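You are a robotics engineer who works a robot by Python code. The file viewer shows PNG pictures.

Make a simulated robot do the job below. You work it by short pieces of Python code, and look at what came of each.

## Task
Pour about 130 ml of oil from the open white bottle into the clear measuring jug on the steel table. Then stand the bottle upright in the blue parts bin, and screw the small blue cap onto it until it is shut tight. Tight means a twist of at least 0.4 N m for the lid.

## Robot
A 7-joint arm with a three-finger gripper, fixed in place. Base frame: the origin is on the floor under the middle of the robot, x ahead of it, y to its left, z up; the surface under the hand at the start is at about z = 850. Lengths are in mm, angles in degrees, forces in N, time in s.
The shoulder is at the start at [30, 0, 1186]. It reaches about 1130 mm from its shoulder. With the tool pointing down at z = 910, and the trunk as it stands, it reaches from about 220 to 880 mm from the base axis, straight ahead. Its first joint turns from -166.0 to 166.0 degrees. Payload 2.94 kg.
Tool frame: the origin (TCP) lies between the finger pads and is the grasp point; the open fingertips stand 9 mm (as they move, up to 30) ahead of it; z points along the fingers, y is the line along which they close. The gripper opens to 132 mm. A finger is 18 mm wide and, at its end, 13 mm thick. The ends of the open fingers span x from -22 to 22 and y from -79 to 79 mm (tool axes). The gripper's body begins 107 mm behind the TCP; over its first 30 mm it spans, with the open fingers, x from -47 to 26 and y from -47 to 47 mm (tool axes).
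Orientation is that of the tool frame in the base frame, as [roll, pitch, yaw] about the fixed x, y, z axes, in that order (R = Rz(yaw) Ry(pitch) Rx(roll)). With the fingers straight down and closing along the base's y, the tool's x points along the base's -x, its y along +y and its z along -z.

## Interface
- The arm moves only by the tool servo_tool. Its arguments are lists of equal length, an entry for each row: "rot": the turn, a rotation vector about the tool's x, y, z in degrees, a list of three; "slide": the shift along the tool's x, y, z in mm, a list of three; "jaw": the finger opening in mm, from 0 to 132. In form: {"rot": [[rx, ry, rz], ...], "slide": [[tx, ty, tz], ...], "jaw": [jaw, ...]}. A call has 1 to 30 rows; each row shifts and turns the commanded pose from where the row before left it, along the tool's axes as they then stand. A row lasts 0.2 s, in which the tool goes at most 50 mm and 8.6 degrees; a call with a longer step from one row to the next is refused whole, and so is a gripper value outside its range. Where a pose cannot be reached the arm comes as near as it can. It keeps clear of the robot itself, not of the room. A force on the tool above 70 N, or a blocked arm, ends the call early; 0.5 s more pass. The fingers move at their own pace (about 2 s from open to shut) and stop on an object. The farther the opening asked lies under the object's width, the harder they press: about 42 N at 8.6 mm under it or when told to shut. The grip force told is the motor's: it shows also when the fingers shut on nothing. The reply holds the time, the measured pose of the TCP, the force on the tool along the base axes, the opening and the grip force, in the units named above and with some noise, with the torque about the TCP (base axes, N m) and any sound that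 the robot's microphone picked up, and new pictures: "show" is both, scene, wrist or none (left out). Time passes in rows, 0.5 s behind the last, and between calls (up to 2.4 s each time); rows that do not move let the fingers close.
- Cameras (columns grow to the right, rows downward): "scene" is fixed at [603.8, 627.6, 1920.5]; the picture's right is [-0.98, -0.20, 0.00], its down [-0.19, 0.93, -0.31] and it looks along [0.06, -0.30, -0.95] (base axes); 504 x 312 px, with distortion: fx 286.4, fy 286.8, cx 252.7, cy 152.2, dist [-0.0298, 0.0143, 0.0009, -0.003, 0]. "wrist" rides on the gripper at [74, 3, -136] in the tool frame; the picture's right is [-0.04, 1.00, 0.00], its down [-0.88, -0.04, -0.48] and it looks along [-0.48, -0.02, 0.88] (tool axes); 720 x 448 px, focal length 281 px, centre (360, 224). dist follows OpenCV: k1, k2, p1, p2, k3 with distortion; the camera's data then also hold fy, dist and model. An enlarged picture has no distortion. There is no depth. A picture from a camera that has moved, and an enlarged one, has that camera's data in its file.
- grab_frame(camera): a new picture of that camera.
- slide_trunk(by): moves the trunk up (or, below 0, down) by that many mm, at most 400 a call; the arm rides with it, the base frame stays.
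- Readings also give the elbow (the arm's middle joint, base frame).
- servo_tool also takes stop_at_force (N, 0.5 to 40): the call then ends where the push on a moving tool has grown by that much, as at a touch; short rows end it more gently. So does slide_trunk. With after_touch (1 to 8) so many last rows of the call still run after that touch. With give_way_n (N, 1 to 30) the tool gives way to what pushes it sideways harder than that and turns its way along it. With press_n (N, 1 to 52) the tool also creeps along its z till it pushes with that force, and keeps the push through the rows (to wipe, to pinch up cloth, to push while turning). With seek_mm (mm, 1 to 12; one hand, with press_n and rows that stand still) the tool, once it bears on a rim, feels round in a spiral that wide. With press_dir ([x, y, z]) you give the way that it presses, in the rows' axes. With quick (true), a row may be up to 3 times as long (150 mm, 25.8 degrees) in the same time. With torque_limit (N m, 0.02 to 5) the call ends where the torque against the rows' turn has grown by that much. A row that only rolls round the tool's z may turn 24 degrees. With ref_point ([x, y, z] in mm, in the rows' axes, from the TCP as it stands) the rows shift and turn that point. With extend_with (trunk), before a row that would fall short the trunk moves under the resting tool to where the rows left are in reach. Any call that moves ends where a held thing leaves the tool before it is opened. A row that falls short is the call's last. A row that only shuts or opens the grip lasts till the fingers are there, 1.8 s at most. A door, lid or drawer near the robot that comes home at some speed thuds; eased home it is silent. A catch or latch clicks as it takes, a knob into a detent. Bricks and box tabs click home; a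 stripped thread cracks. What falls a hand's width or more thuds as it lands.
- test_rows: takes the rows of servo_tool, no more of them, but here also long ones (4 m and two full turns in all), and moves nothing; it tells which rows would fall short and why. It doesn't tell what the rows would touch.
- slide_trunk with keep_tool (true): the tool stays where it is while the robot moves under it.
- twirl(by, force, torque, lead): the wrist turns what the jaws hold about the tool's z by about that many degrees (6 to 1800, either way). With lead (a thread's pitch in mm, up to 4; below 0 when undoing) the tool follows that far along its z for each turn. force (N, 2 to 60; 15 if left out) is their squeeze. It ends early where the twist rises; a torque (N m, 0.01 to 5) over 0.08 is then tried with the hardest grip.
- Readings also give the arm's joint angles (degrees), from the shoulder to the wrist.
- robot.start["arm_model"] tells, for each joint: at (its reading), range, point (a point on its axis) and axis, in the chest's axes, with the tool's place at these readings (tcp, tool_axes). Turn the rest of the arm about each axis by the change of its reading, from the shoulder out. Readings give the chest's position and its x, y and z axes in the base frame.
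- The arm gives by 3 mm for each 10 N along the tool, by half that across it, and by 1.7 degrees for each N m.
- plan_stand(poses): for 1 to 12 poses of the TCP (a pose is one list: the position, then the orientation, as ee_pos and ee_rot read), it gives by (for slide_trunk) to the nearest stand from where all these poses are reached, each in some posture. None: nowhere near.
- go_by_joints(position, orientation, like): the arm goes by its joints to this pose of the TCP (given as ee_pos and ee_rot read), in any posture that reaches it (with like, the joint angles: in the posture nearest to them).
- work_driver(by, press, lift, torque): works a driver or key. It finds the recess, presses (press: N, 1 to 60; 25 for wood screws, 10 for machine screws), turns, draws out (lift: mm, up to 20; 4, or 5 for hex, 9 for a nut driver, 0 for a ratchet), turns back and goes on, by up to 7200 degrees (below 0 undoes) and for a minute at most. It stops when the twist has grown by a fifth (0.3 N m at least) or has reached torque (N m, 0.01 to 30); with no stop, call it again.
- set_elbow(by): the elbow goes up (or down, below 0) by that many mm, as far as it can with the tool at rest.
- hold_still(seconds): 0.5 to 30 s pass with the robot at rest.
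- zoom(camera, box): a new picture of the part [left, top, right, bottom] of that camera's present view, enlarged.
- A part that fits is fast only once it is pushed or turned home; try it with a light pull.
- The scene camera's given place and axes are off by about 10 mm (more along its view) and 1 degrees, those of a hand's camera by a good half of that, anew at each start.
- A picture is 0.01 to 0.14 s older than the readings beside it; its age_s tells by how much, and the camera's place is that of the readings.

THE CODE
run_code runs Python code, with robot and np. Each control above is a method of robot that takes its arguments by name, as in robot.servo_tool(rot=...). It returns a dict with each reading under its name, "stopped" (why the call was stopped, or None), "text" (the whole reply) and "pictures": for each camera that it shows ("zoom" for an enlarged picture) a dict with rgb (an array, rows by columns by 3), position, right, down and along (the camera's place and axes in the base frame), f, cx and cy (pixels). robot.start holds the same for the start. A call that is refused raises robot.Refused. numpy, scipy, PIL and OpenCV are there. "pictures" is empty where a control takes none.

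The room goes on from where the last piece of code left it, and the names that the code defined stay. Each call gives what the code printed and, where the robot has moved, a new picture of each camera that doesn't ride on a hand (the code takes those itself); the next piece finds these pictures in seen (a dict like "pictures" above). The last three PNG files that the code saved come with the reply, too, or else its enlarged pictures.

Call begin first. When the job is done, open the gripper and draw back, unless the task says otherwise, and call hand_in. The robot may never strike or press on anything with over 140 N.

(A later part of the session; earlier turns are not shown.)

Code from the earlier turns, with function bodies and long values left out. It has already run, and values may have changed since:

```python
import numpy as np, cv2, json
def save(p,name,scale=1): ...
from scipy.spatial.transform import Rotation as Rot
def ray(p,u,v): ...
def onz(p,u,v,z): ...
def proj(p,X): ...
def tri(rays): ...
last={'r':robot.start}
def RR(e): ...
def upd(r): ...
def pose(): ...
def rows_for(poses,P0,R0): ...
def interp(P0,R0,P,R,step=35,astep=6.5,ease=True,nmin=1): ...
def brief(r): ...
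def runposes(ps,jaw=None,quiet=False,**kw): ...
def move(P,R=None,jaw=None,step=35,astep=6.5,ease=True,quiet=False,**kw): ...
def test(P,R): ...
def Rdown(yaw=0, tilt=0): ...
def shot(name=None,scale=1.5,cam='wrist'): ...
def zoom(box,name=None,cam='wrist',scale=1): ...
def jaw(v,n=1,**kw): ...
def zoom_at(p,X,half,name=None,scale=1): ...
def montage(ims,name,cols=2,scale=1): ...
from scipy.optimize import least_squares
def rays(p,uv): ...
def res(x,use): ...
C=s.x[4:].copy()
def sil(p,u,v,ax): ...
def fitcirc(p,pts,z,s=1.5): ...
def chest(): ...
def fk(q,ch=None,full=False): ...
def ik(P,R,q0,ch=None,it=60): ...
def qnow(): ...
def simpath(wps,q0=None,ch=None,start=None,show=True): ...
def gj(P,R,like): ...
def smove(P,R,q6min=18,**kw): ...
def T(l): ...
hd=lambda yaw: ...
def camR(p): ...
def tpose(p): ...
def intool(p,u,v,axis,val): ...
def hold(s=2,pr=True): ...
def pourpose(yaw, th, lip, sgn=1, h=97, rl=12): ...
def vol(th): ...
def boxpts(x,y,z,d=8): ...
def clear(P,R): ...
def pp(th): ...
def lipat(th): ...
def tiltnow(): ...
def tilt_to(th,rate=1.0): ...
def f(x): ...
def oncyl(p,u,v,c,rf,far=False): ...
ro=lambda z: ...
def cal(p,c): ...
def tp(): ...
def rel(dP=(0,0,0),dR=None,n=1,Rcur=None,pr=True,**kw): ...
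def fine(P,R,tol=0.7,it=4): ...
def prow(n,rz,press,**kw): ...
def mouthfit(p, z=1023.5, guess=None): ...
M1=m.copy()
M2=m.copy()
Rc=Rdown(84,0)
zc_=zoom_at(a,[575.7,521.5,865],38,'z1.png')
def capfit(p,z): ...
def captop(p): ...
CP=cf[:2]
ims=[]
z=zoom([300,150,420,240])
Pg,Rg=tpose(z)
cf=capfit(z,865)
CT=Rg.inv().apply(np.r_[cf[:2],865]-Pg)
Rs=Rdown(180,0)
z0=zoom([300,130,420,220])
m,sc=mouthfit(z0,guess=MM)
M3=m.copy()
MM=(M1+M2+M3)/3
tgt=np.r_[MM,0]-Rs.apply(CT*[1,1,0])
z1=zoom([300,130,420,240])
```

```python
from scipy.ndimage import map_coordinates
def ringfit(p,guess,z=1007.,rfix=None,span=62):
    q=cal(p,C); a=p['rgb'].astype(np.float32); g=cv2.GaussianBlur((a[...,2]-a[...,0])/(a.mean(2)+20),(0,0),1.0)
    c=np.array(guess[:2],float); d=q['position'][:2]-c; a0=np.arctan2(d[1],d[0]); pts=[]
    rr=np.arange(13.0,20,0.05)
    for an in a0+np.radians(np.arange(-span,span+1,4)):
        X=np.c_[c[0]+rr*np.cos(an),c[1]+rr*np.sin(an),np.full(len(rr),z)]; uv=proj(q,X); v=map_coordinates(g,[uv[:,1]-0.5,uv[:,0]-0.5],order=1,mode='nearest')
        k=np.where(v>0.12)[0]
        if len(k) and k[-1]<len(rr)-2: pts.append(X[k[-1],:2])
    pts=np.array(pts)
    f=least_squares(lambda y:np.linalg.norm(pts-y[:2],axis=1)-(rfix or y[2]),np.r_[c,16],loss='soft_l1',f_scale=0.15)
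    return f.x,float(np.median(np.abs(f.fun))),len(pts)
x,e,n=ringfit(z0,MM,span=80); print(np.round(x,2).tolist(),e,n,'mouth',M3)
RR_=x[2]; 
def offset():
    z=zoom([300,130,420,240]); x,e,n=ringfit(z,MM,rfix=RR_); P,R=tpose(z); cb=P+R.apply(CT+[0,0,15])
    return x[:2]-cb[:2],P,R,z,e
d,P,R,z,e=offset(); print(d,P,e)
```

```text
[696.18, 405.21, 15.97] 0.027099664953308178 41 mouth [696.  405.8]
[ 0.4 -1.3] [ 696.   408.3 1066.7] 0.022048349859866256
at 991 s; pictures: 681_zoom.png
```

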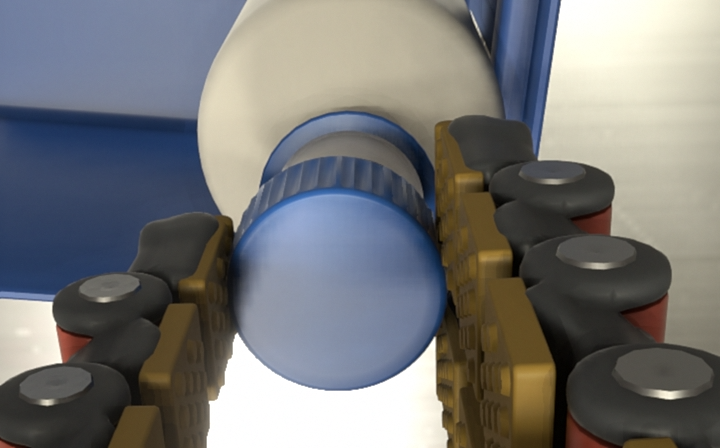

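```python
rel([d[0],d[1],-5],Rot.from_rotvec((Rs*R.inv()).as_rotvec()*0.7),n=4,pr=False); hold(0.5,False)
for i in range(3):
    d,P,R,z,e=offset(); print(d,P,e,np.round((R*Rs.inv()).as_rotvec(degrees=True),2).tolist())
    if np.linalg.norm(d)<0.7: break
    rel([d[0]*0.8,d[1]*0.8,0],n=2,pr=False); hold(0.5,False)
r=rel([0,0,-18],n=18,stop_at_force=4); hold(1)
d,P,R,z,e=offset(); print(d,P,e); save(z,'z1.png',1.5)
```

```text
[-0.2  0.7] [ 696.7  405.1 1061. ] 0.041025628536883296 [0.16, -0.19, -0.13]
[-0.2  0.1] [ 696.3  406.  1060.2] 0.04167704832986452 [0.17, -0.21, -0.03]
t 996.3 pos [693.8, 406.5, 1054.5] rot [180.0, -0.1, 0.0] F [-0.1, -0.7, 1.7] T [-0.03, 0.02, -0.01] jaw 30.4 41.9 q [-31.4, 42.8, 17.9, 49.2, 0.0, 69.7, -148.6] STOP: stopped in row 10: the force on the tool changed by as much as was asked; the commanded pose now lies on the row's line, as far along as the tool got []
hold [0.11, -0.15, 0.31] [0.0, 0.0, -0.05] [693.8, 406.6, 1054.4] [180.0, -0.1, 0.0] 30.4 42.1
[0.3 0.1] [ 695.7  407.  1054.9] 0.032634172674349315
at 997 s; pictures: scene, z1.png
```

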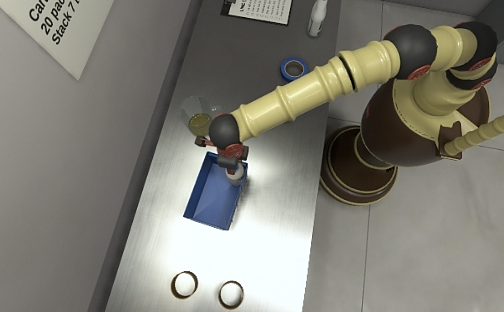

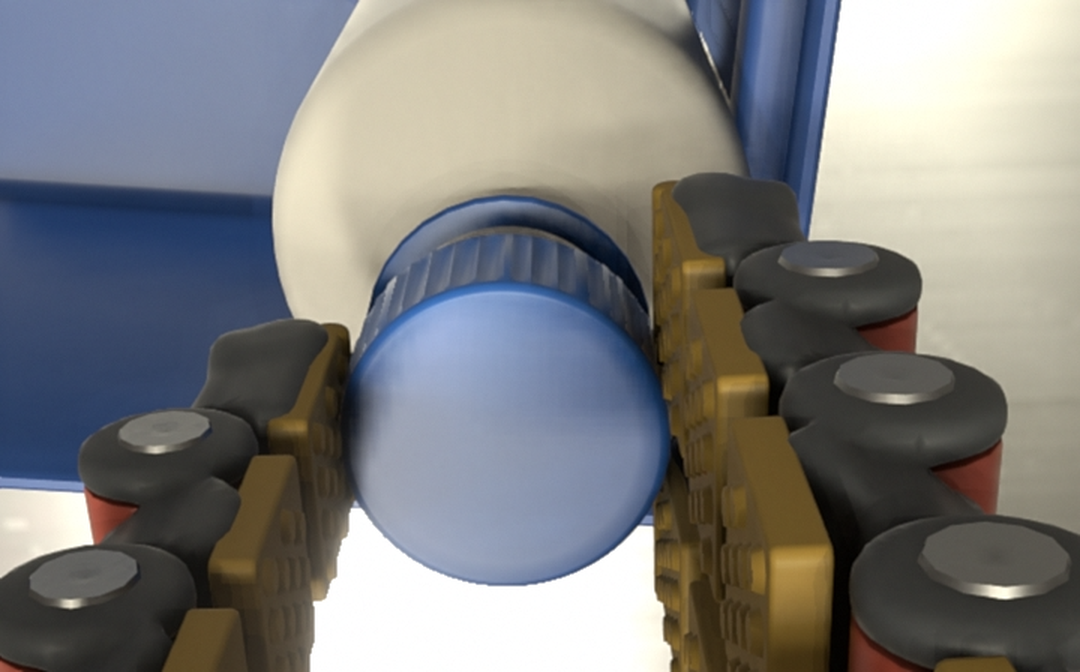

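```python
def status(tag=''):
    F=np.array(last['r']['wrist_force']); d,P,R,z,e=offset(); up=R.apply([0,0,-1]); 
    print('   ',tag,'P',P,'off',d,'lean',np.round(np.degrees(up[:2]),2).tolist(),'yaw %.0f'%(R.as_euler('xyz',degrees=True)[2]+180)); return z
r=prow(10,0,10); z=status('pressed'); ims=[z['rgb']]
for i in range(3):
    r=prow(10,4,10,torque_limit=0.25); z=status(i); ims.append(z['rgb'])
    if r['stopped']: break
montage(ims,'m1.png',2,1)
```

```text
t 999.4 pos [696.4, 405.9, 1045.2] rot [180.0, -0.1, 0.0] F [-2.1, -1.1, 9.8] T [-0.09, 0.11, 0.0] jaw 30.4 41.6 q [-31.4, 43.7, 18.0, 48.7, -0.1, 69.2, -148.5]   []
    pressed P [ 696.   407.6 1045.8] off [ 1.2 -0.1] lean [-0.15, -0.0] yaw 180
t 1001.8 pos [695.7, 405.9, 1043.7] rot [-179.8, -0.1, -39.9] F [-1.8, 0.6, 8.8] T [-0.03, 0.1, 0.04] jaw 30.4 41.8 q [-31.3, 43.8, 17.8, 48.8, 0.0, 69.1, -108.7]   []
    0 P [ 696.6  406.9 1044.6] off [ 1. -1.] lean [-0.09, -0.12] yaw 140
t 1004.2 pos [695.8, 405.8, 1043.3] rot [-179.8, 0.1, -79.9] F [-0.4, 0.0, 9.9] T [0.02, 0.05, 0.01] jaw 30.4 41.4 q [-31.4, 43.7, 17.8, 49.1, -0.1, 68.9, -68.7]   []
    1 P [ 696.5  407.2 1045.5] off [ 0.1 -1. ] lean [-0.17, -0.03] yaw 100
t 1006.6 pos [697.2, 406.4, 1043.5] rot [-179.7, 0.0, -120.1] F [0.1, -0.4, 9.7] T [-0.06, 0.09, 0.04] jaw 30.4 41.4 q [-31.4, 43.8, 17.7, 49.2, -0.1, 68.8, -28.4]   []
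    2 P [ 696.1  405.8 1043.5] off [-0.8 -1.2] lean [-0.13, 0.08] yaw 60
at 1007 s; pictures: scene, m1.png
```

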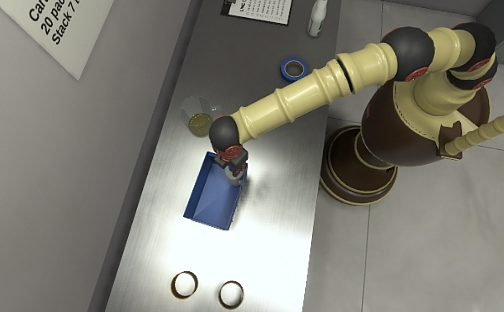

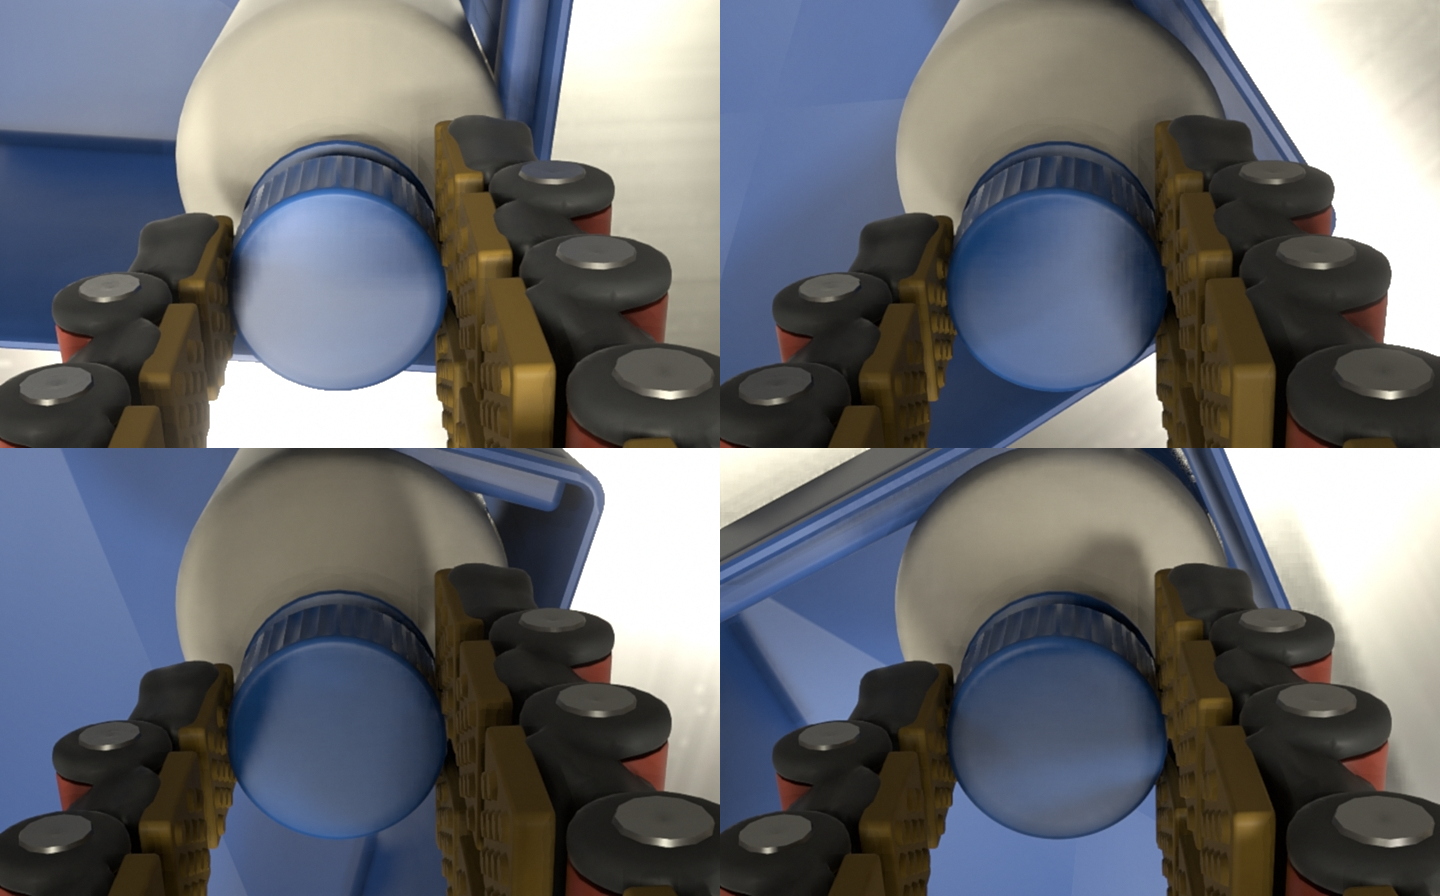

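```python
ims=[];sc_=[zoom([215,155,255,190],cam='scene')['rgb']]
for i in range(5):
    if qnow()[6]>130: break
    r=prow(9,4,15,torque_limit=0.25); z=status(i); ims.append(zoom([290,90,430,230])['rgb']); sc_.append(zoom([215,155,255,190],cam='scene')['rgb'])
    if r['stopped']: break
montage(ims,'m1.png',3,0.7); montage(sc_,'m2.png',3,1)
```

```text
t 1008.8 pos [697.7, 406.7, 1043.1] rot [-180.0, 0.0, -156.1] F [-0.2, -0.7, 16.2] T [-0.13, 0.19, 0.02] jaw 30.4 42.0 q [-31.4, 44.5, 17.3, 48.7, -0.1, 69.3, 7.6]   []
    0 P [ 696.3  406.9 1043.4] off [-1.3 -0.5] lean [-0.13, -0.05] yaw 24
t 1011.0 pos [697.3, 407.0, 1042.7] rot [-179.9, 0.0, 167.8] F [0.2, -1.4, 15.0] T [-0.1, 0.17, 0.06] jaw 30.4 42.0 q [-31.4, 44.7, 17.1, 48.7, -0.1, 69.3, 43.6]   []
    1 P [ 696.4  406.7 1042.8] off [-1.4  0.4] lean [0.09, 0.1] yaw 348
t 1013.2 pos [697.1, 407.0, 1042.3] rot [-180.0, 0.1, 131.8] F [-0.6, -2.1, 13.9] T [-0.09, 0.16, 0.01] jaw 30.4 41.3 q [-31.4, 44.6, 17.1, 48.9, 0.0, 69.2, 79.6]   []
    2 P [ 698.3  406.8 1042.2] off [-0.9  1.3] lean [-0.08, 0.06] yaw 312
t 1015.4 pos [696.2, 406.5, 1041.1] rot [179.8, -0.2, 96.3] F [-1.2, -0.2, 15.4] T [-0.02, 0.27, 0.14] jaw 30.4 41.7 q [-31.3, 44.4, 17.2, 49.3, 0.1, 68.7, 114.9]   []
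    3 P [ 696.2  406.3 1043.5] off [0.  1.1] lean [-0.12, -0.22] yaw 276
t 1017.6 pos [696.4, 406.9, 1041.2] rot [179.6, -0.2, 60.2] F [-1.2, -1.7, 16.0] T [0.03, 0.26, 0.08] jaw 30.4 42.1 q [-31.5, 44.4, 17.0, 49.4, -0.3, 68.7, 151.3]   []
    4 P [ 699.1  406.3 1042. ] off [-1.   1.1] lean [-0.37, 0.1] yaw 240
at 1018 s; pictures: scene, m1.png, m2.png
```

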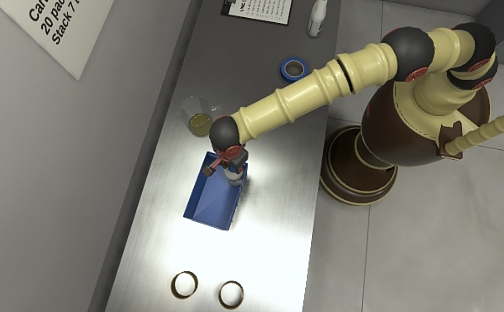

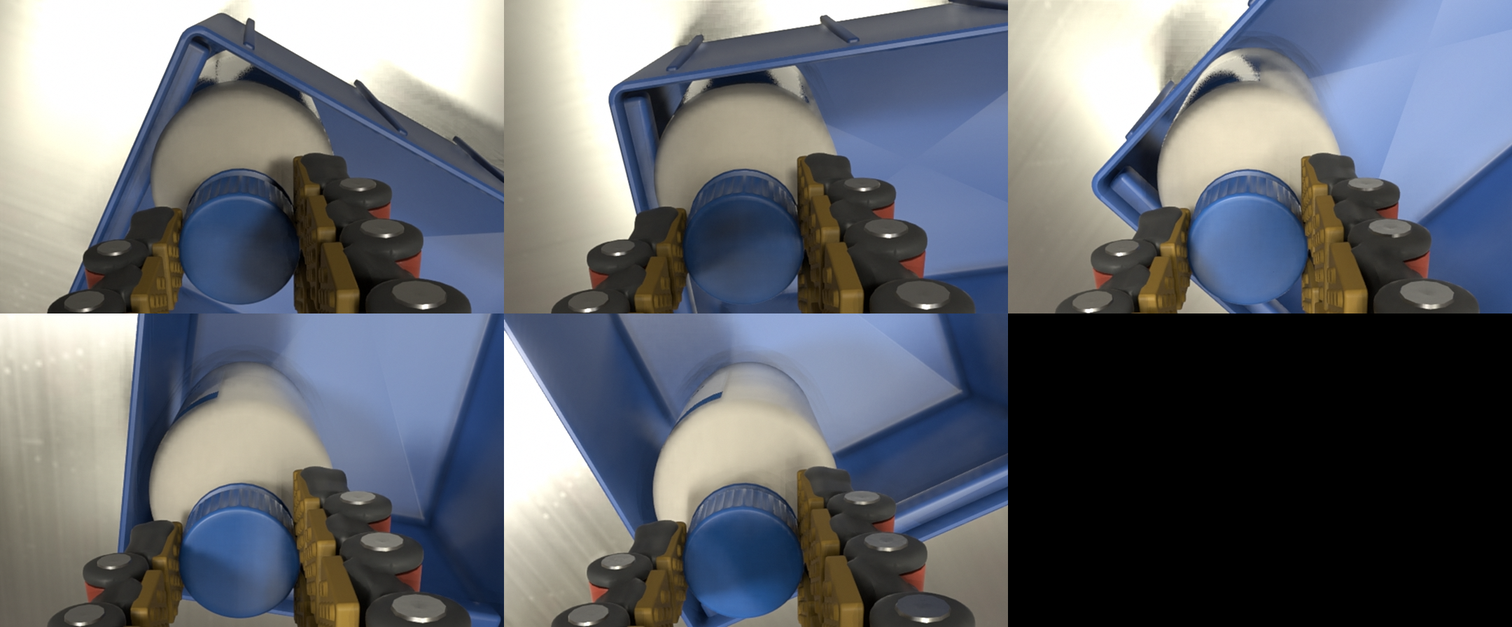

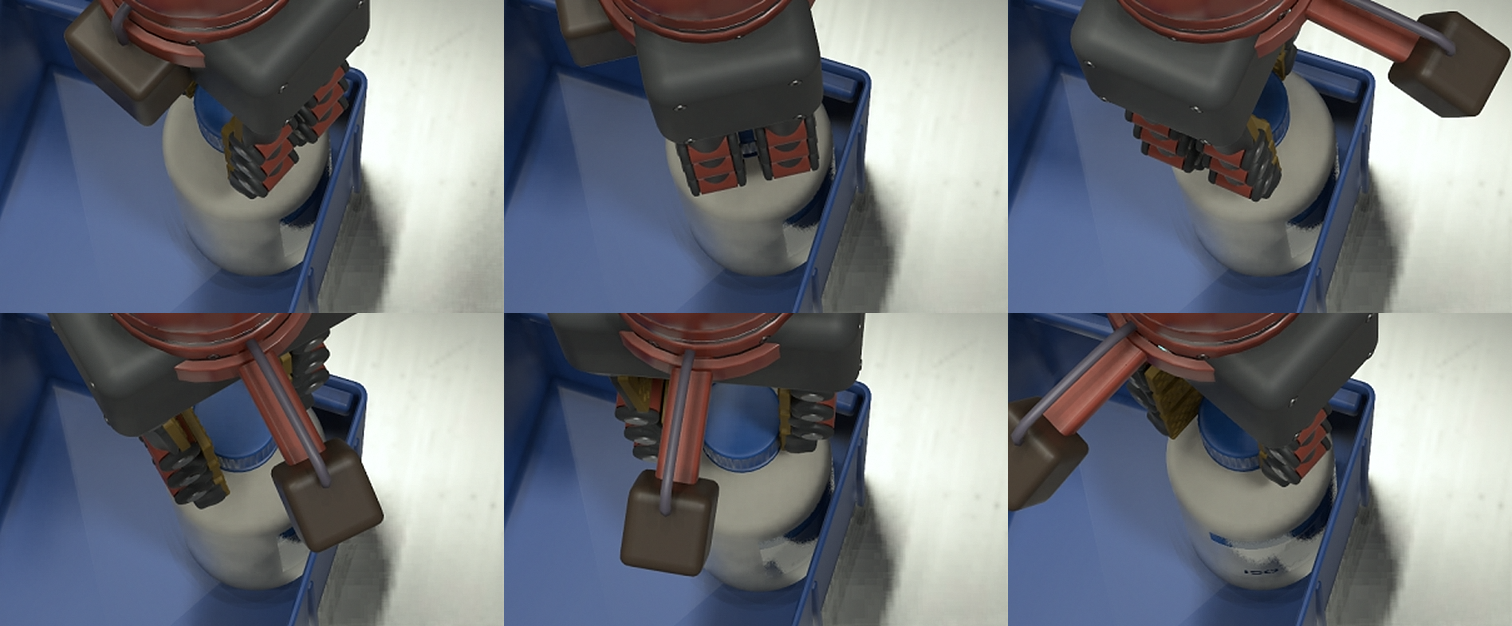

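```python
r=prow(8,0,2); jaw(34,2); jaw(46,1); hold(0.5)
P,R=tp(); print(P)
rel([0,0,2],n=1,pr=False)
r=upd(robot.servo_tool(rot=[[0,0,-12]]*16,slide=[[0,0,0]]*16,jaw=[46]*16)); brief(r); hold(0.5,False)
z=zoom([300,150,420,240],'z1.png'); cf=capfit(z,1025); print(cf.tolist(),tpose(z)[0])
zoom([215,155,255,190],'z2.png',cam='scene',scale=1.5)
```

```text
t 1019.5 pos [695.9, 405.4, 1042.7] rot [179.7, -0.2, 60.1] F [1.4, 0.4, 3.6] T [0.03, -0.01, -0.02] jaw 30.4 42.3 q [-31.3, 43.4, 17.5, 50.3, -0.1, 68.1, 151.3]   []
t 1020.5 pos [695.6, 405.7, 1040.7] rot [179.7, 0.1, 60.0] F [-0.3, -1.2, 0.2] T [0.0, 0.0, -0.01] jaw 33.5 0.1 q [-31.4, 43.5, 17.5, 50.3, -0.2, 68.2, 151.4]   []
t 1021.5 pos [695.4, 405.6, 1040.7] rot [179.7, 0.2, 60.0] F [-0.7, 0.2, 0.5] T [0.02, -0.03, 0.02] jaw 45.6 0.6 q [-31.4, 43.5, 17.5, 50.3, -0.2, 68.3, 151.4]   []
hold [-0.44, -0.13, -0.07] [-0.03, 0.02, 0.01] [695.4, 405.6, 1040.7] [179.7, 0.2, 60.0] 45.6 0.1
[ 695.5  405.8 1040.5]
t 1026.3 pos [695.7, 406.3, 1043.1] rot [-179.9, -0.2, -108.0] F [0.5, 0.6, 0.4] T [-0.01, 0.02, 0.01] jaw 45.6 0.1 q [-31.4, 44.1, 16.5, 50.3, -0.2, 68.9, -40.6]   []
[700.11, 413.33, 24.11] [ 697.   405.5 1044.9]
at 1027 s; pictures: scene, z1.png, z2.png
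```

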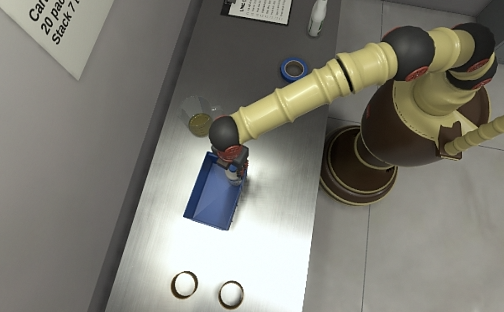

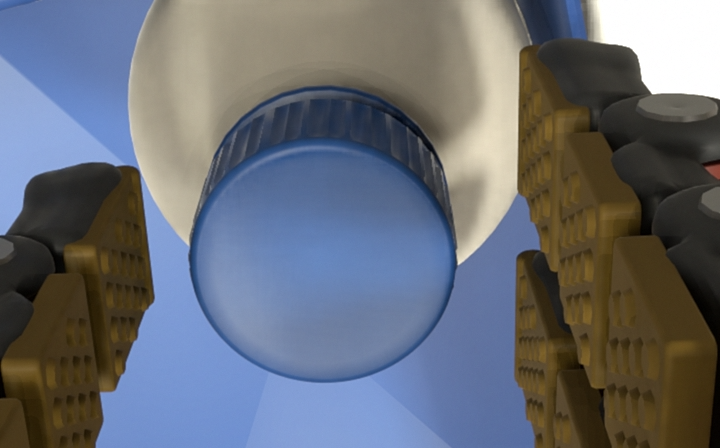

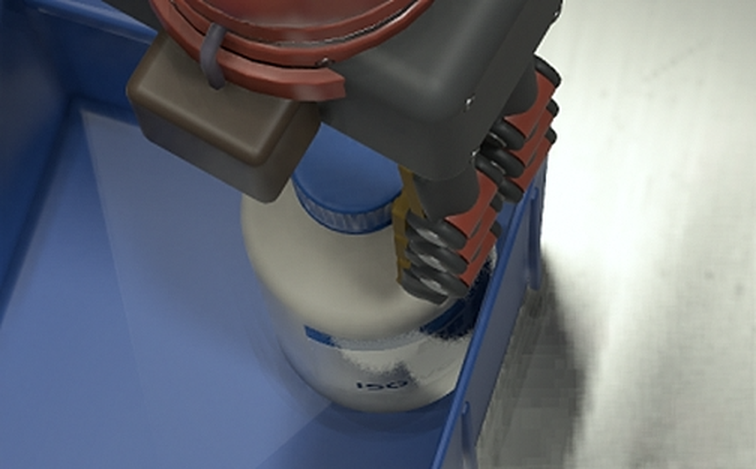

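```python
cc,e=fitcirc(cal(z,C),[(190,258),(323,139),(456,258),(326,382)],1024.5,1); print(cc,e)
Rt=Rdown(72,0)
fine([cc[0],cc[1],1041.5],Rt,tol=1)
jaw(35,1); jaw(0,3); hold(1)
dirc=hd(39) # force on the tool that means a push into the corner
def balance(N,S,it=4,tol=1.2):
    for i in range(it):
        F=hold(1,False); want=dirc*S; e=(want-F)[:2]; T_=np.array(last['r']['torque'])
        P,R=tp(); up=R.apply([0,0,-1])
        print('  F',F,'T',T_.tolist(),'P',P,'lean',np.round(np.degrees(up[:2]),2).tolist())
        if np.linalg.norm(e)<tol and abs(F[2]-N)<3: break
        d=np.r_[-e*0.3,0]; 
        if np.linalg.norm(d)>2: d*=2/np.linalg.norm(d)
        r=rel(d,n=4,pr=False,press_n=N)
prow(8,0,25); balance(25,3,3); prow(8,0,52); balance(52,7,5)
```

```text
[698.3 407.2  16.1] 0.0
fine [ 698.4  407.1 1042.2] [-0.29, 0.02, -0.12] tries 1
t 1029.8 pos [696.3, 406.1, 1042.1] rot [179.8, 0.1, -108.1] F [-0.6, 0.2, 0.3] T [0.02, -0.05, 0.0] jaw 34.8 0.7 q [-31.3, 44.4, 16.5, 50.1, 0.3, 68.7, -40.7]   []
t 1031.2 pos [698.6, 406.9, 1041.5] rot [179.7, 0.0, -108.1] F [0.5, 1.1, -0.2] T [0.02, 0.05, -0.02] jaw 31.0 42.2 q [-31.2, 44.6, 16.4, 49.9, 0.3, 68.9, -40.7]   []
hold [0.18, 0.03, -0.38] [-0.03, 0.02, 0.01] [698.6, 406.9, 1041.5] [179.7, 0.0, -108.1] 31.0 41.9
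t 1034.1 pos [699.0, 407.9, 1040.8] rot [179.7, 0.0, -108.1] F [-4.2, -2.4, 25.5] T [-0.22, 0.32, 0.01] jaw 31.0 42.1 q [-31.3, 46.4, 15.6, 48.2, 0.2, 69.8, -40.7]   []
  F [-3.3 -3.1 24.9] T [-0.24, 0.31, 0.01] P [ 699.4  408.7 1040.5] lean [0.16, -0.17]
  F [-0.8 -0.7 24.9] T [-0.12, 0.2, 0.01] P [ 698.8  408.3 1041.2] lean [-0.17, -0.29]
  F [ 0.4  0.3 24.9] T [-0.06, 0.12, 0.0] P [ 696.8  406.4 1041.2] lean [-0.28, -0.48]
t 1042.3 pos [698.4, 407.5, 1038.9] rot [-179.1, 0.8, -108.1] F [-1.1, -0.1, 52.4] T [-0.15, 0.14, -0.05] jaw 31.0 41.4 q [-31.4, 45.7, 16.3, 49.0, -0.1, 67.8, -40.5]   []
  F [-1.6 -1.1 52.8] T [-0.19, 0.22, 0.01] P [ 698.9  407.8 1041. ] lean [-1.12, -0.54]
  F [ 0.7  0.7 52.9] T [-0.08, 0.1, -0.01] P [ 697.3  407.2 1041.5] lean [-1.35, -0.73]
  F [ 2.3  1.5 50.8] T [-0.09, 0.1, 0.02] P [ 697.2  406.8 1039.2] lean [-1.61, -0.7]
  F [ 2.4  2.1 51.9] T [0.15, 0.03, 0.02] P [ 697.3  406.  1040.6] lean [-1.61, -0.85]
  F [ 3.2  1.6 51.6] T [0.18, -0.1, 0.04] P [ 695.4  405.8 1040.3] lean [-1.68, -0.9]
at 1053 s; pictures: scene
```

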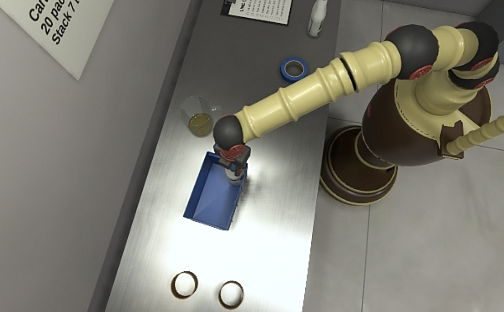

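```python
def straighten(N,g=0.9):
    P,R=tp(); up=R.apply([0,0,-1]); rv=np.cross(up,[0,0,1])*g
    return rel([0,0,0],Rot.from_rotvec(rv),n=5,pr=False,press_n=N)
straighten(52); balance(52,7,3)
s0=zoom([215,155,255,190],cam='scene'); w0=zoom([290,90,430,230])
r=prow(8,2,52,torque_limit=0.75)
s1=zoom([215,155,255,190],cam='scene'); w1=zoom([290,90,430,230])
montage([s0['rgb'],s1['rgb']],'m1.png',2,1.3); montage([w0['rgb'],w1['rgb']],'m2.png',2,1)
```

```text
F [ 4.2  3.1 52.3] T [-0.04, -0.17, 0.04] P [ 696.5  404.  1039.2] lean [-0.67, -0.25]
  F [ 4.6  2.8 51.3] T [0.01, -0.22, 0.07] P [ 694.3  404.7 1039.2] lean [-0.71, -0.24]
  F [ 3.3  4.  52.6] T [0.0, -0.15, 0.05] P [ 694.8  405.2 1040.4] lean [-0.69, -0.28]
t 1062.5 pos [694.9, 404.2, 1037.1] rot [179.9, 0.5, -123.2] F [4.7, 3.0, 50.8] T [0.06, -0.06, 0.34] jaw 30.4 41.5 q [-31.1, 45.2, 16.6, 49.9, 0.4, 68.0, -25.9]   []
at 1062 s; pictures: scene, m1.png, m2.png
```

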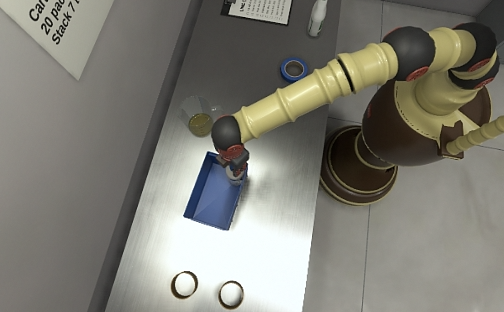

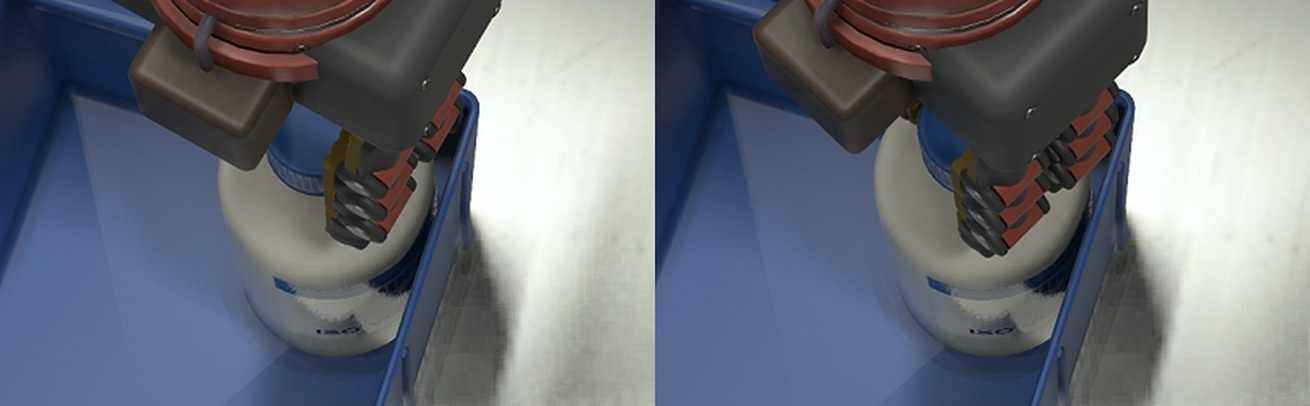

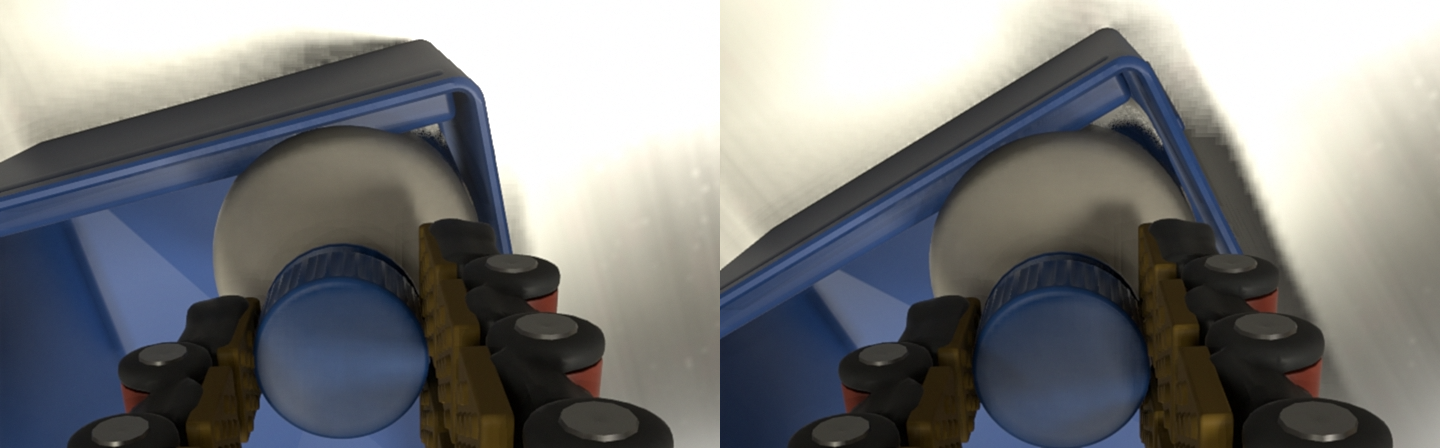

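```python
hold(1); hold(2)
r=rel([1.5,1.2,0],n=10,pr=True,press_n=20); r=rel([0.5,0.5,0],n=10,pr=True,press_n=2); straighten(2)
jaw(34,2); jaw(44,1); hold(0.5,False)
P,R=tp(); print(P)
rel([0,0,1043-P[2]],n=2,pr=False)
r=upd(robot.servo_tool(rot=[[0,0,-12]]*6,slide=[[0,0,0]]*6,jaw=[44]*6)); brief(r); hold(0.5,False)
z=zoom([300,150,420,240],'z1.png'); print(tpose(z)[0])
def capedge(p,guess,z=1024.5):
    q=cal(p,C); g=cv2.GaussianBlur(p['rgb'].astype(np.float32),(0,0),1.2); an=np.radians(np.arange(0,360,5)); c=np.array(guess[:2],float)
    def samp(cx,cy,r):
        uv=proj(q,np.c_[cx+r*np.cos(an),cy+r*np.sin(an),np.full(len(an),z)]); return np.stack([map_coordinates(g[...,k],[uv[:,1]-0.5,uv[:,0]-0.5],order=1,mode='nearest') for k in range(3)],1)
    def score(cx,cy): return np.clip(np.linalg.norm(samp(cx,cy,15.6)-samp(cx,cy,16.4),axis=1),0,40).mean()
    for rng,st in ((5,0.5),(0.5,0.1)):
        gs=np.arange(-rng,rng+1e-6,st); sc=np.array([[score(c[0]+a,c[1]+b) for b in gs] for a in gs]); i,j=np.unravel_index(sc.argmax(),sc.shape); c=c+[gs[i],gs[j]]
    return c,round(float(sc.max()),1)
print(capedge(z,[697,406]))
```

```text
hold [4.0, 2.79, 50.79] [0.04, -0.1, 0.12] [695.0, 404.2, 1036.8] [179.9, 0.4, -123.6] 30.4 41.8
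hold [3.99, 2.81, 50.67] [0.0, -0.07, 0.08] [694.8, 404.2, 1036.8] [179.9, 0.4, -123.8] 30.4 41.7
t 1067.7 pos [692.9, 403.2, 1036.5] rot [179.7, 0.2, -123.6] F [3.3, 2.1, 18.6] T [0.2, -0.39, 0.07] jaw 30.4 41.9 q [-31.1, 43.9, 17.1, 51.1, 0.4, 67.7, -25.3]   []
t 1070.0 pos [689.8, 401.7, 1036.7] rot [179.5, -0.8, -123.9] F [2.1, 0.8, 2.8] T [0.09, -0.32, 0.0] jaw 30.4 41.6 q [-31.2, 43.8, 16.9, 51.3, 0.3, 68.6, -25.0]   []
t 1072.2 pos [689.4, 401.3, 1036.6] rot [179.6, -0.7, -123.9] F [0.5, 0.2, -0.1] T [0.01, 0.0, 0.0] jaw 34.5 0.0 q [-31.2, 43.5, 17.1, 51.5, 0.1, 68.4, -24.9]   []
t 1073.0 pos [689.6, 401.3, 1036.3] rot [179.9, -0.6, -123.9] F [-0.4, -0.1, 0.2] T [0.01, 0.01, -0.02] jaw 44.3 0.2 q [-31.3, 43.2, 17.3, 51.9, -0.1, 67.8, -24.7]   []
[ 689.9  400.7 1037.1]
t 1076.0 pos [690.5, 401.1, 1042.5] rot [179.2, -0.2, -52.1] F [-0.3, -0.4, -0.6] T [0.01, 0.01, 0.0] jaw 44.0 0.1 q [-31.3, 43.4, 16.7, 51.5, -0.3, 68.8, -96.5]   []
[ 691.6  401.1 1043.5]
(array([691.5, 403.6]), 16.8)
at 1076 s; pictures: scene, z1.png
```

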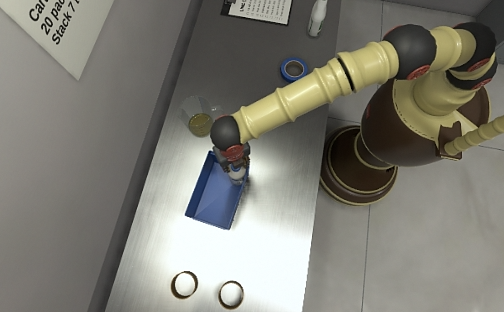

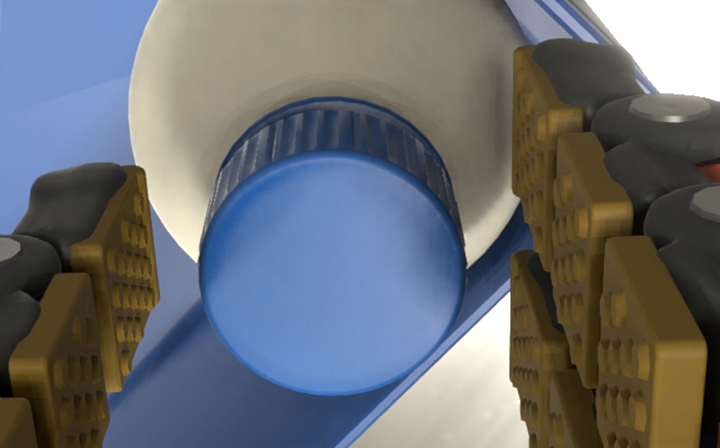

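```python
cc=capedge(z,[692,403])[0]; Rt=Rdown(128,0)
fine([cc[0],cc[1],1043],Rt,tol=1)
jaw(35,1); jaw(0,3); hold(1)
def balance(N,S,it=4,tol=1.2,dmax=2.5):
    for i in range(it+1):
        F=hold(0.7,False); want=dirc*S; e=(want-F)[:2]; T_=np.array(last['r']['torque'])
        P,R=tp(); up=R.apply([0,0,-1])
        print('  F',F,'T',T_.tolist(),'P',P,'lean',np.round(np.degrees(up[:2]),2).tolist())
        if i==it or (np.linalg.norm(e)<tol and abs(F[2]-N)<3): break
        d=np.r_[-e*0.4,0]
        if np.linalg.norm(d)>dmax: d*=dmax/np.linalg.norm(d)
        rv=np.cross(up,[0,0,1])*0.6
        r=rel(d,Rot.from_rotvec(rv),n=4,pr=False,press_n=N)
rel(-dirc*3,n=8,press_n=25); balance(25,4,2); rel(-dirc*3,n=8,press_n=44); balance(44,10,6)
s0=zoom([215,155,255,190],cam='scene'); w0=zoom([290,90,430,230]); save(s0,'z1.png',1.5); save(w0,'z2.png')
```

```text
fine [ 688.5  403.2 1042.8] [-0.07, 0.22, 0.22] tries 1
t 1079.3 pos [687.5, 403.8, 1042.8] rot [179.9, 0.5, -51.9] F [-0.4, -0.1, -0.5] T [0.03, 0.01, -0.02] jaw 35.2 0.1 q [-31.3, 42.5, 17.2, 52.5, 0.5, 67.6, -97.1]   []
t 1080.7 pos [687.7, 403.6, 1042.7] rot [180.0, 0.4, -51.7] F [0.3, 0.4, -0.5] T [0.03, -0.04, 0.0] jaw 31.1 41.8 q [-31.3, 42.4, 17.3, 52.6, 0.4, 67.3, -97.0]   []
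hold [0.35, 0.11, -0.05] [0.0, -0.02, -0.02] [687.7, 403.6, 1042.7] [180.0, 0.4, -51.7] 31.1 42.4
t 1083.7 pos [687.4, 403.5, 1042.4] rot [-179.6, 0.3, -51.8] F [0.9, -0.2, 25.0] T [-0.22, 0.17, -0.01] jaw 31.1 41.9 q [-31.4, 43.1, 17.1, 52.1, 0.3, 67.3, -97.0]   []
  F [ 0.8  0.2 25. ] T [-0.24, 0.17, 0.01] P [ 687.7  402.5 1042.2] lean [-0.17, -0.39]
  F [ 1.3  0.2 24.3] T [0.02, 0.05, -0.01] P [ 688.3  403.4 1042.2] lean [-0.29, -0.3]
  F [ 1.6  1.7 25.7] T [0.0, 0.03, 0.02] P [ 687.2  402.6 1042.2] lean [-0.46, -0.37]
t 1089.7 pos [685.9, 400.7, 1041.6] rot [-178.6, -0.3, -51.8] F [2.6, 3.1, 42.9] T [0.02, -0.17, -0.01] jaw 31.1 42.2 q [-31.4, 42.3, 17.7, 52.9, -0.1, 65.7, -96.7]   []
  F [ 2.5  2.5 42.3] T [-0.02, -0.16, -0.04] P [ 687.3  400.5 1042.1] lean [-1.37, -0.55]
  F [ 4.7  3.3 43.1] T [0.03, -0.43, 0.02] P [ 685.9  400.8 1042.1] lean [-0.73, -0.24]
  F [ 4.5  4.2 44.4] T [0.07, -0.45, 0.02] P [ 686.2  400.5 1042.1] lean [-0.72, -0.05]
  F [ 5.   4.2 42.6] T [0.09, -0.59, -0.04] P [ 685.3  399.1 1041.2] lean [-0.61, -0.22]
  F [ 6.2  4.3 44.3] T [0.17, -0.66, 0.01] P [ 683.6  397.9 1041.8] lean [-0.17, -0.4]
  F [ 7.6  6.8 42.2] T [0.32, -0.72, 0.13] P [ 683.3  397.8 1041.6] lean [0.07, -0.05]
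at 1099 s; pictures: scene, z1.png, z2.png
```

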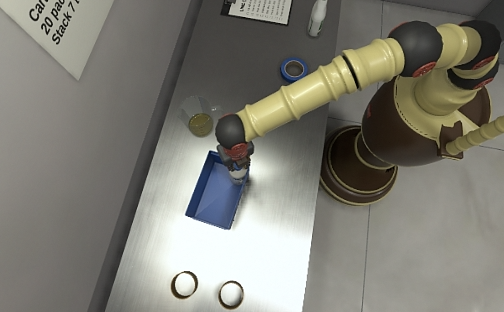

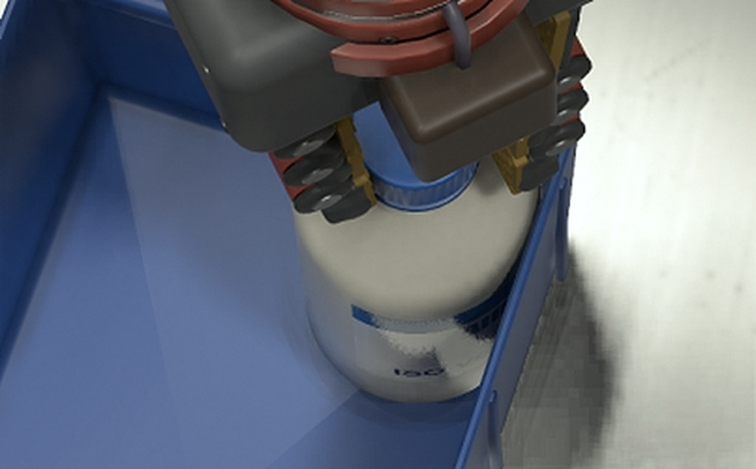

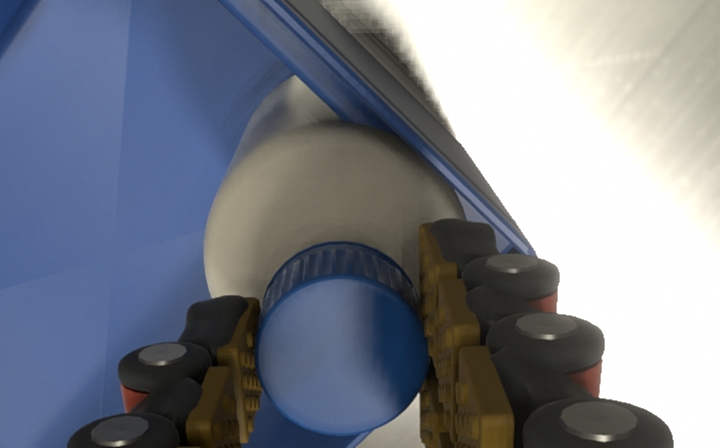

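```python
r=prow(10,2,44,torque_limit=0.7); print(r['text'][-400:])
s1=zoom([215,155,255,190],cam='scene'); w1=zoom([290,90,430,230]); print(tpose(w1)[0])
montage([s0['rgb'],s1['rgb']],'m1.png',2,1.3); montage([w0['rgb'],w1['rgb']],'m2.png',2,1)
```

```text
t 1102.6 pos [683.3, 398.2, 1041.1] rot [-179.9, 0.2, -70.9] F [6.3, 4.4, 44.0] T [0.12, -0.54, 0.47] jaw 31.0 41.7 q [-31.2, 42.4, 17.5, 53.0, 0.1, 66.9, -78.0]   []
force: [6.3, 4.4, 44.0]
torque: [0.12, -0.54, 0.47]
grip_width: 31.0
gripper_force: 41.7
joint angles: [-31.2, 42.4, 17.5, 53.0, 0.1, 66.9, -78.0]
elbow: [342.4, 189.2, 1434.0]
joints allow a turn about the tool's z of: [250.0, -90.0]
trunk travel left (down, up): [-256.0, 284.0]
chest position: [2.2, 3.1, 1192.4]
chest axes: [[1.0, -0.0001, -0.0015], [0.0001, 1.0, -0.0017], [0.0015, 0.0017, 1.0]]
[ 684.4  396.6 1041.8]
at 1103 s; pictures: scene, m1.png, m2.png
```

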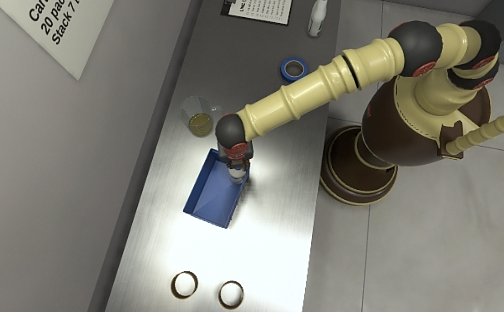

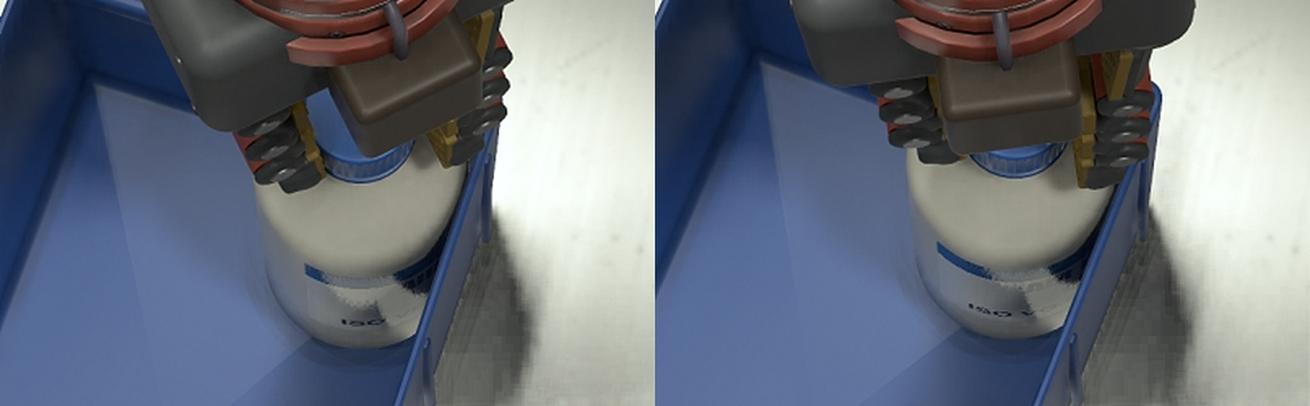

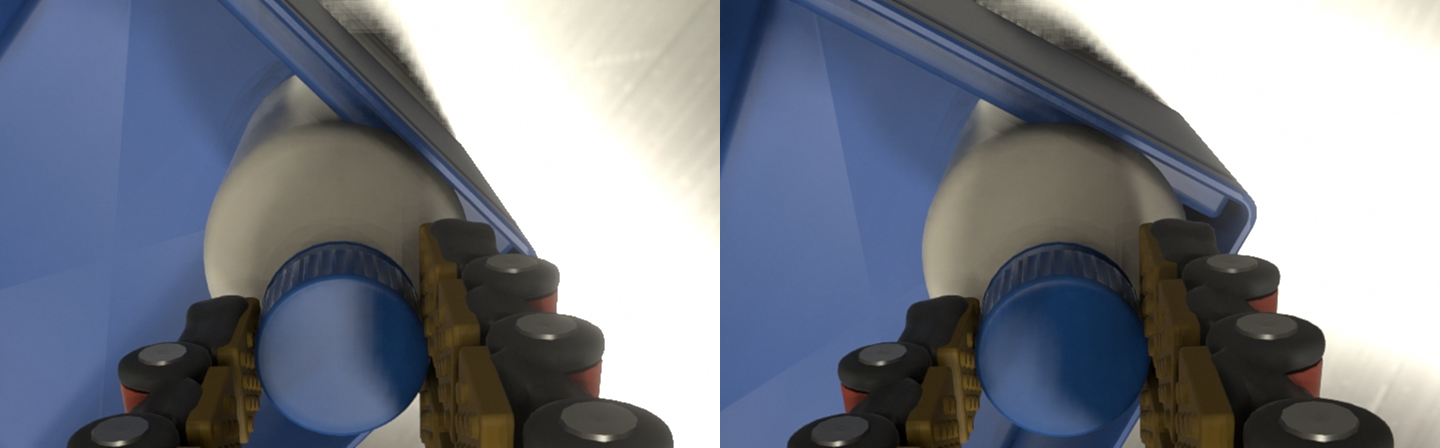

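```python
rel(-dirc*1.5,n=6,press_n=52); balance(52,10,2)
s0=zoom([215,155,255,190],cam='scene'); w0=zoom([290,90,430,230])
for i in range(3):
    r=prow(5,1.5,52,torque_limit=0.75); P,_=tp(); print('   z',P)
    if r['stopped'] or P[2]<1037.5: break
s1=zoom([215,155,255,190],cam='scene'); w1=zoom([290,90,430,230])
montage([s0['rgb'],s1['rgb']],'m1.png',2,1.3); montage([w0['rgb'],w1['rgb']],'m2.png',2,1)
```

```text
t 1103.9 pos [683.4, 398.0, 1040.8] rot [-179.6, 0.2, -71.5] F [7.7, 4.8, 51.5] T [0.11, -0.6, 0.18] jaw 30.7 42.4 q [-31.2, 42.3, 17.6, 53.1, 0.0, 66.5, -77.3]   []
  F [ 7.9  4.3 51. ] T [0.11, -0.62, 0.14] P [ 683.7  397.5 1040.7] lean [-0.29, -0.15]
  F [ 7.6  5.7 50.6] T [0.18, -0.62, 0.12] P [ 683.8  395.5 1041.4] lean [-0.18, 0.16]
t 1107.8 pos [681.9, 395.6, 1030.8] rot [179.5, 0.3, -79.2] F [9.6, 4.8, 42.1] T [0.16, -0.6, 0.1] jaw 30.7 41.4 q [-31.1, 42.6, 17.9, 53.3, 0.4, 66.4, -69.9]   []
   z [ 682.9  395.1 1032.1]
at 1108 s; pictures: scene, m1.png, m2.png
```

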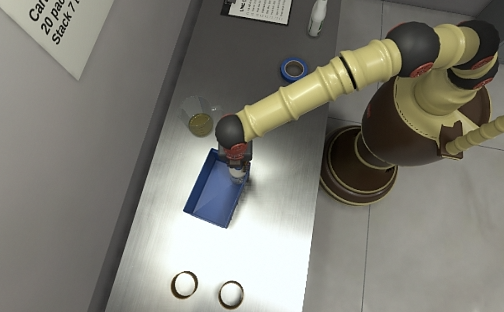

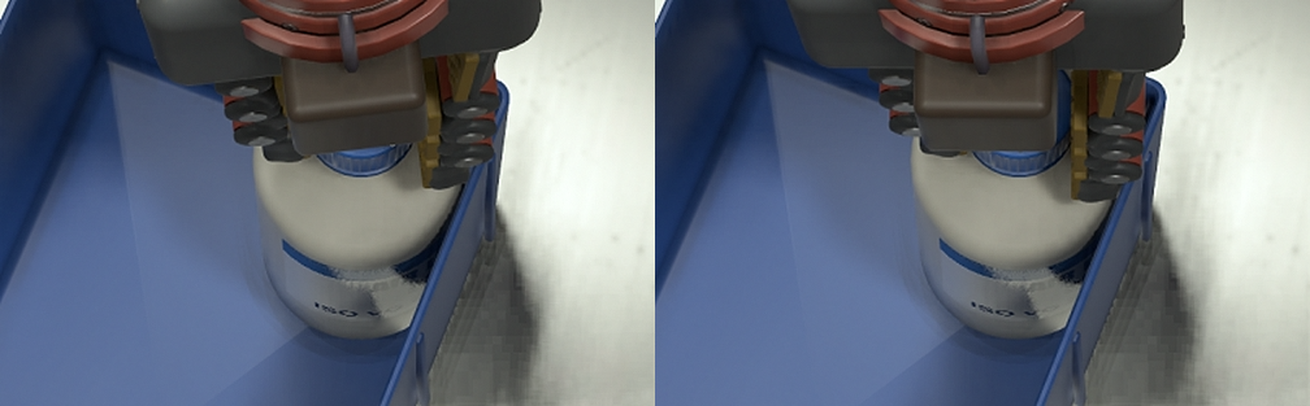

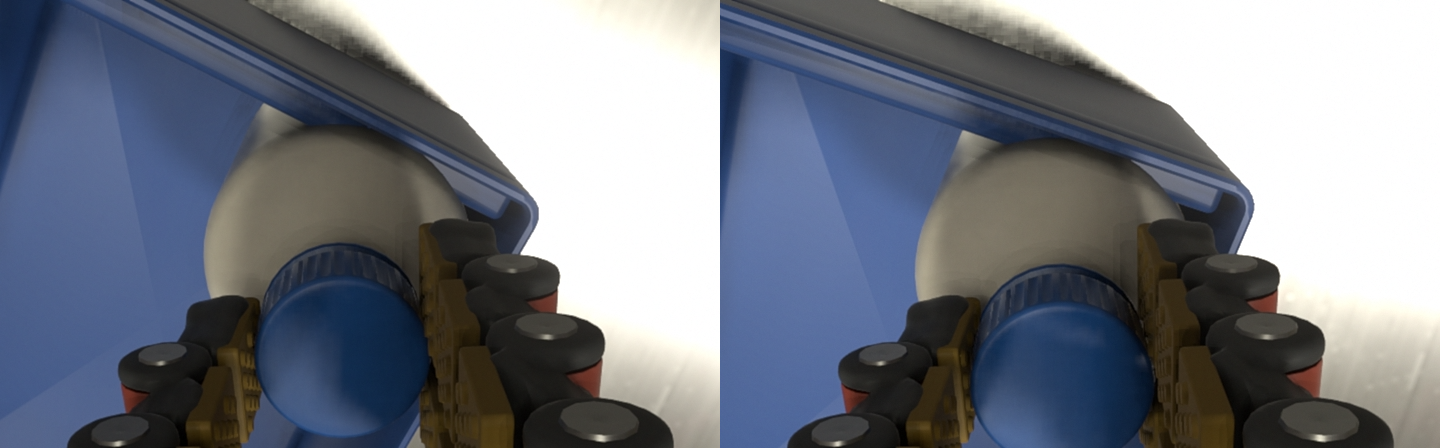

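```python
rel(dirc*4,n=6,pr=False,press_n=34); balance(34,2,3,dmax=4)
rel(dirc*2,n=8,pr=False,press_n=16); balance(16,0.5,2,dmax=3)
rel(dirc*2,n=8,pr=False,press_n=2); balance(2,0,2,tol=0.8)
jaw(34,2); jaw(46,1); P,R=tp()
rel([0,0,1068-P[2]],n=6); hold(0.5,False)
z=zoom([300,130,420,220],'z1.png'); cc,sc=capedge(z,P[:2]); print(cc,sc,tpose(z)[0])
shot('w1.png')
```

```text
F [ 6.   2.3 34.2] T [0.14, -0.51, 0.06] P [ 683.8  395.9 1030.2] lean [0.8, 0.38]
  F [ 4.5  1.8 33.5] T [0.13, -0.3, 0.04] P [ 685.4  396.7 1030.8] lean [1.04, 0.36]
  F [ 4.3  0.9 33.4] T [0.05, -0.25, 0.01] P [ 686.7  396.2 1029.9] lean [0.33, 0.31]
  F [ 3.3  1.2 34.7] T [0.03, -0.12, 0.03] P [ 686.5  396.6 1030.4] lean [0.59, 0.18]
  F [ 3.   2.  15.8] T [0.1, -0.32, -0.03] P [ 686.1  395.8 1030.4] lean [0.49, 0.14]
  F [ 1.5  1.6 16.8] T [-0.03, -0.1, -0.03] P [ 687.7  395.8 1030.7] lean [0.49, 0.21]
  F [ 1.1  1.7 16.9] T [-0.07, -0.1, 0.0] P [ 687.8  396.  1030.7] lean [0.51, 0.25]
  F [0.9 0.8 2.4] T [0.0, -0.09, -0.01] P [ 687.4  395.9 1030.8] lean [0.41, 0.3]
  F [0.5 0.1 1.6] T [-0.06, -0.06, -0.01] P [ 686.7  397.6 1030.6] lean [0.55, 0.51]
t 1126.8 pos [687.1, 397.5, 1029.3] rot [179.4, -0.4, -79.2] F [0.4, -0.3, 0.3] T [0.01, 0.01, 0.01] jaw 34.2 0.5 q [-31.2, 42.9, 17.6, 53.0, -0.1, 67.0, -69.5]   []
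t 1127.8 pos [687.4, 396.7, 1029.8] rot [179.2, 0.0, -79.3] F [0.7, 0.1, -0.7] T [0.03, 0.02, -0.02] jaw 46.1 0.3 q [-31.0, 42.7, 17.7, 53.1, 0.4, 66.8, -69.9]   []
t 1129.5 pos [687.5, 397.7, 1067.1] rot [179.2, 0.0, -79.3] F [-0.7, 0.9, 0.4] T [-0.01, 0.02, -0.03] jaw 46.1 0.1 q [-31.0, 41.8, 16.0, 52.2, 0.4, 70.3, -69.9]   []
[686.7 398.7] 37.2 [ 688.3  397.2 1067.4]
at 1130 s; pictures: scene, z1.png, w1.png
```

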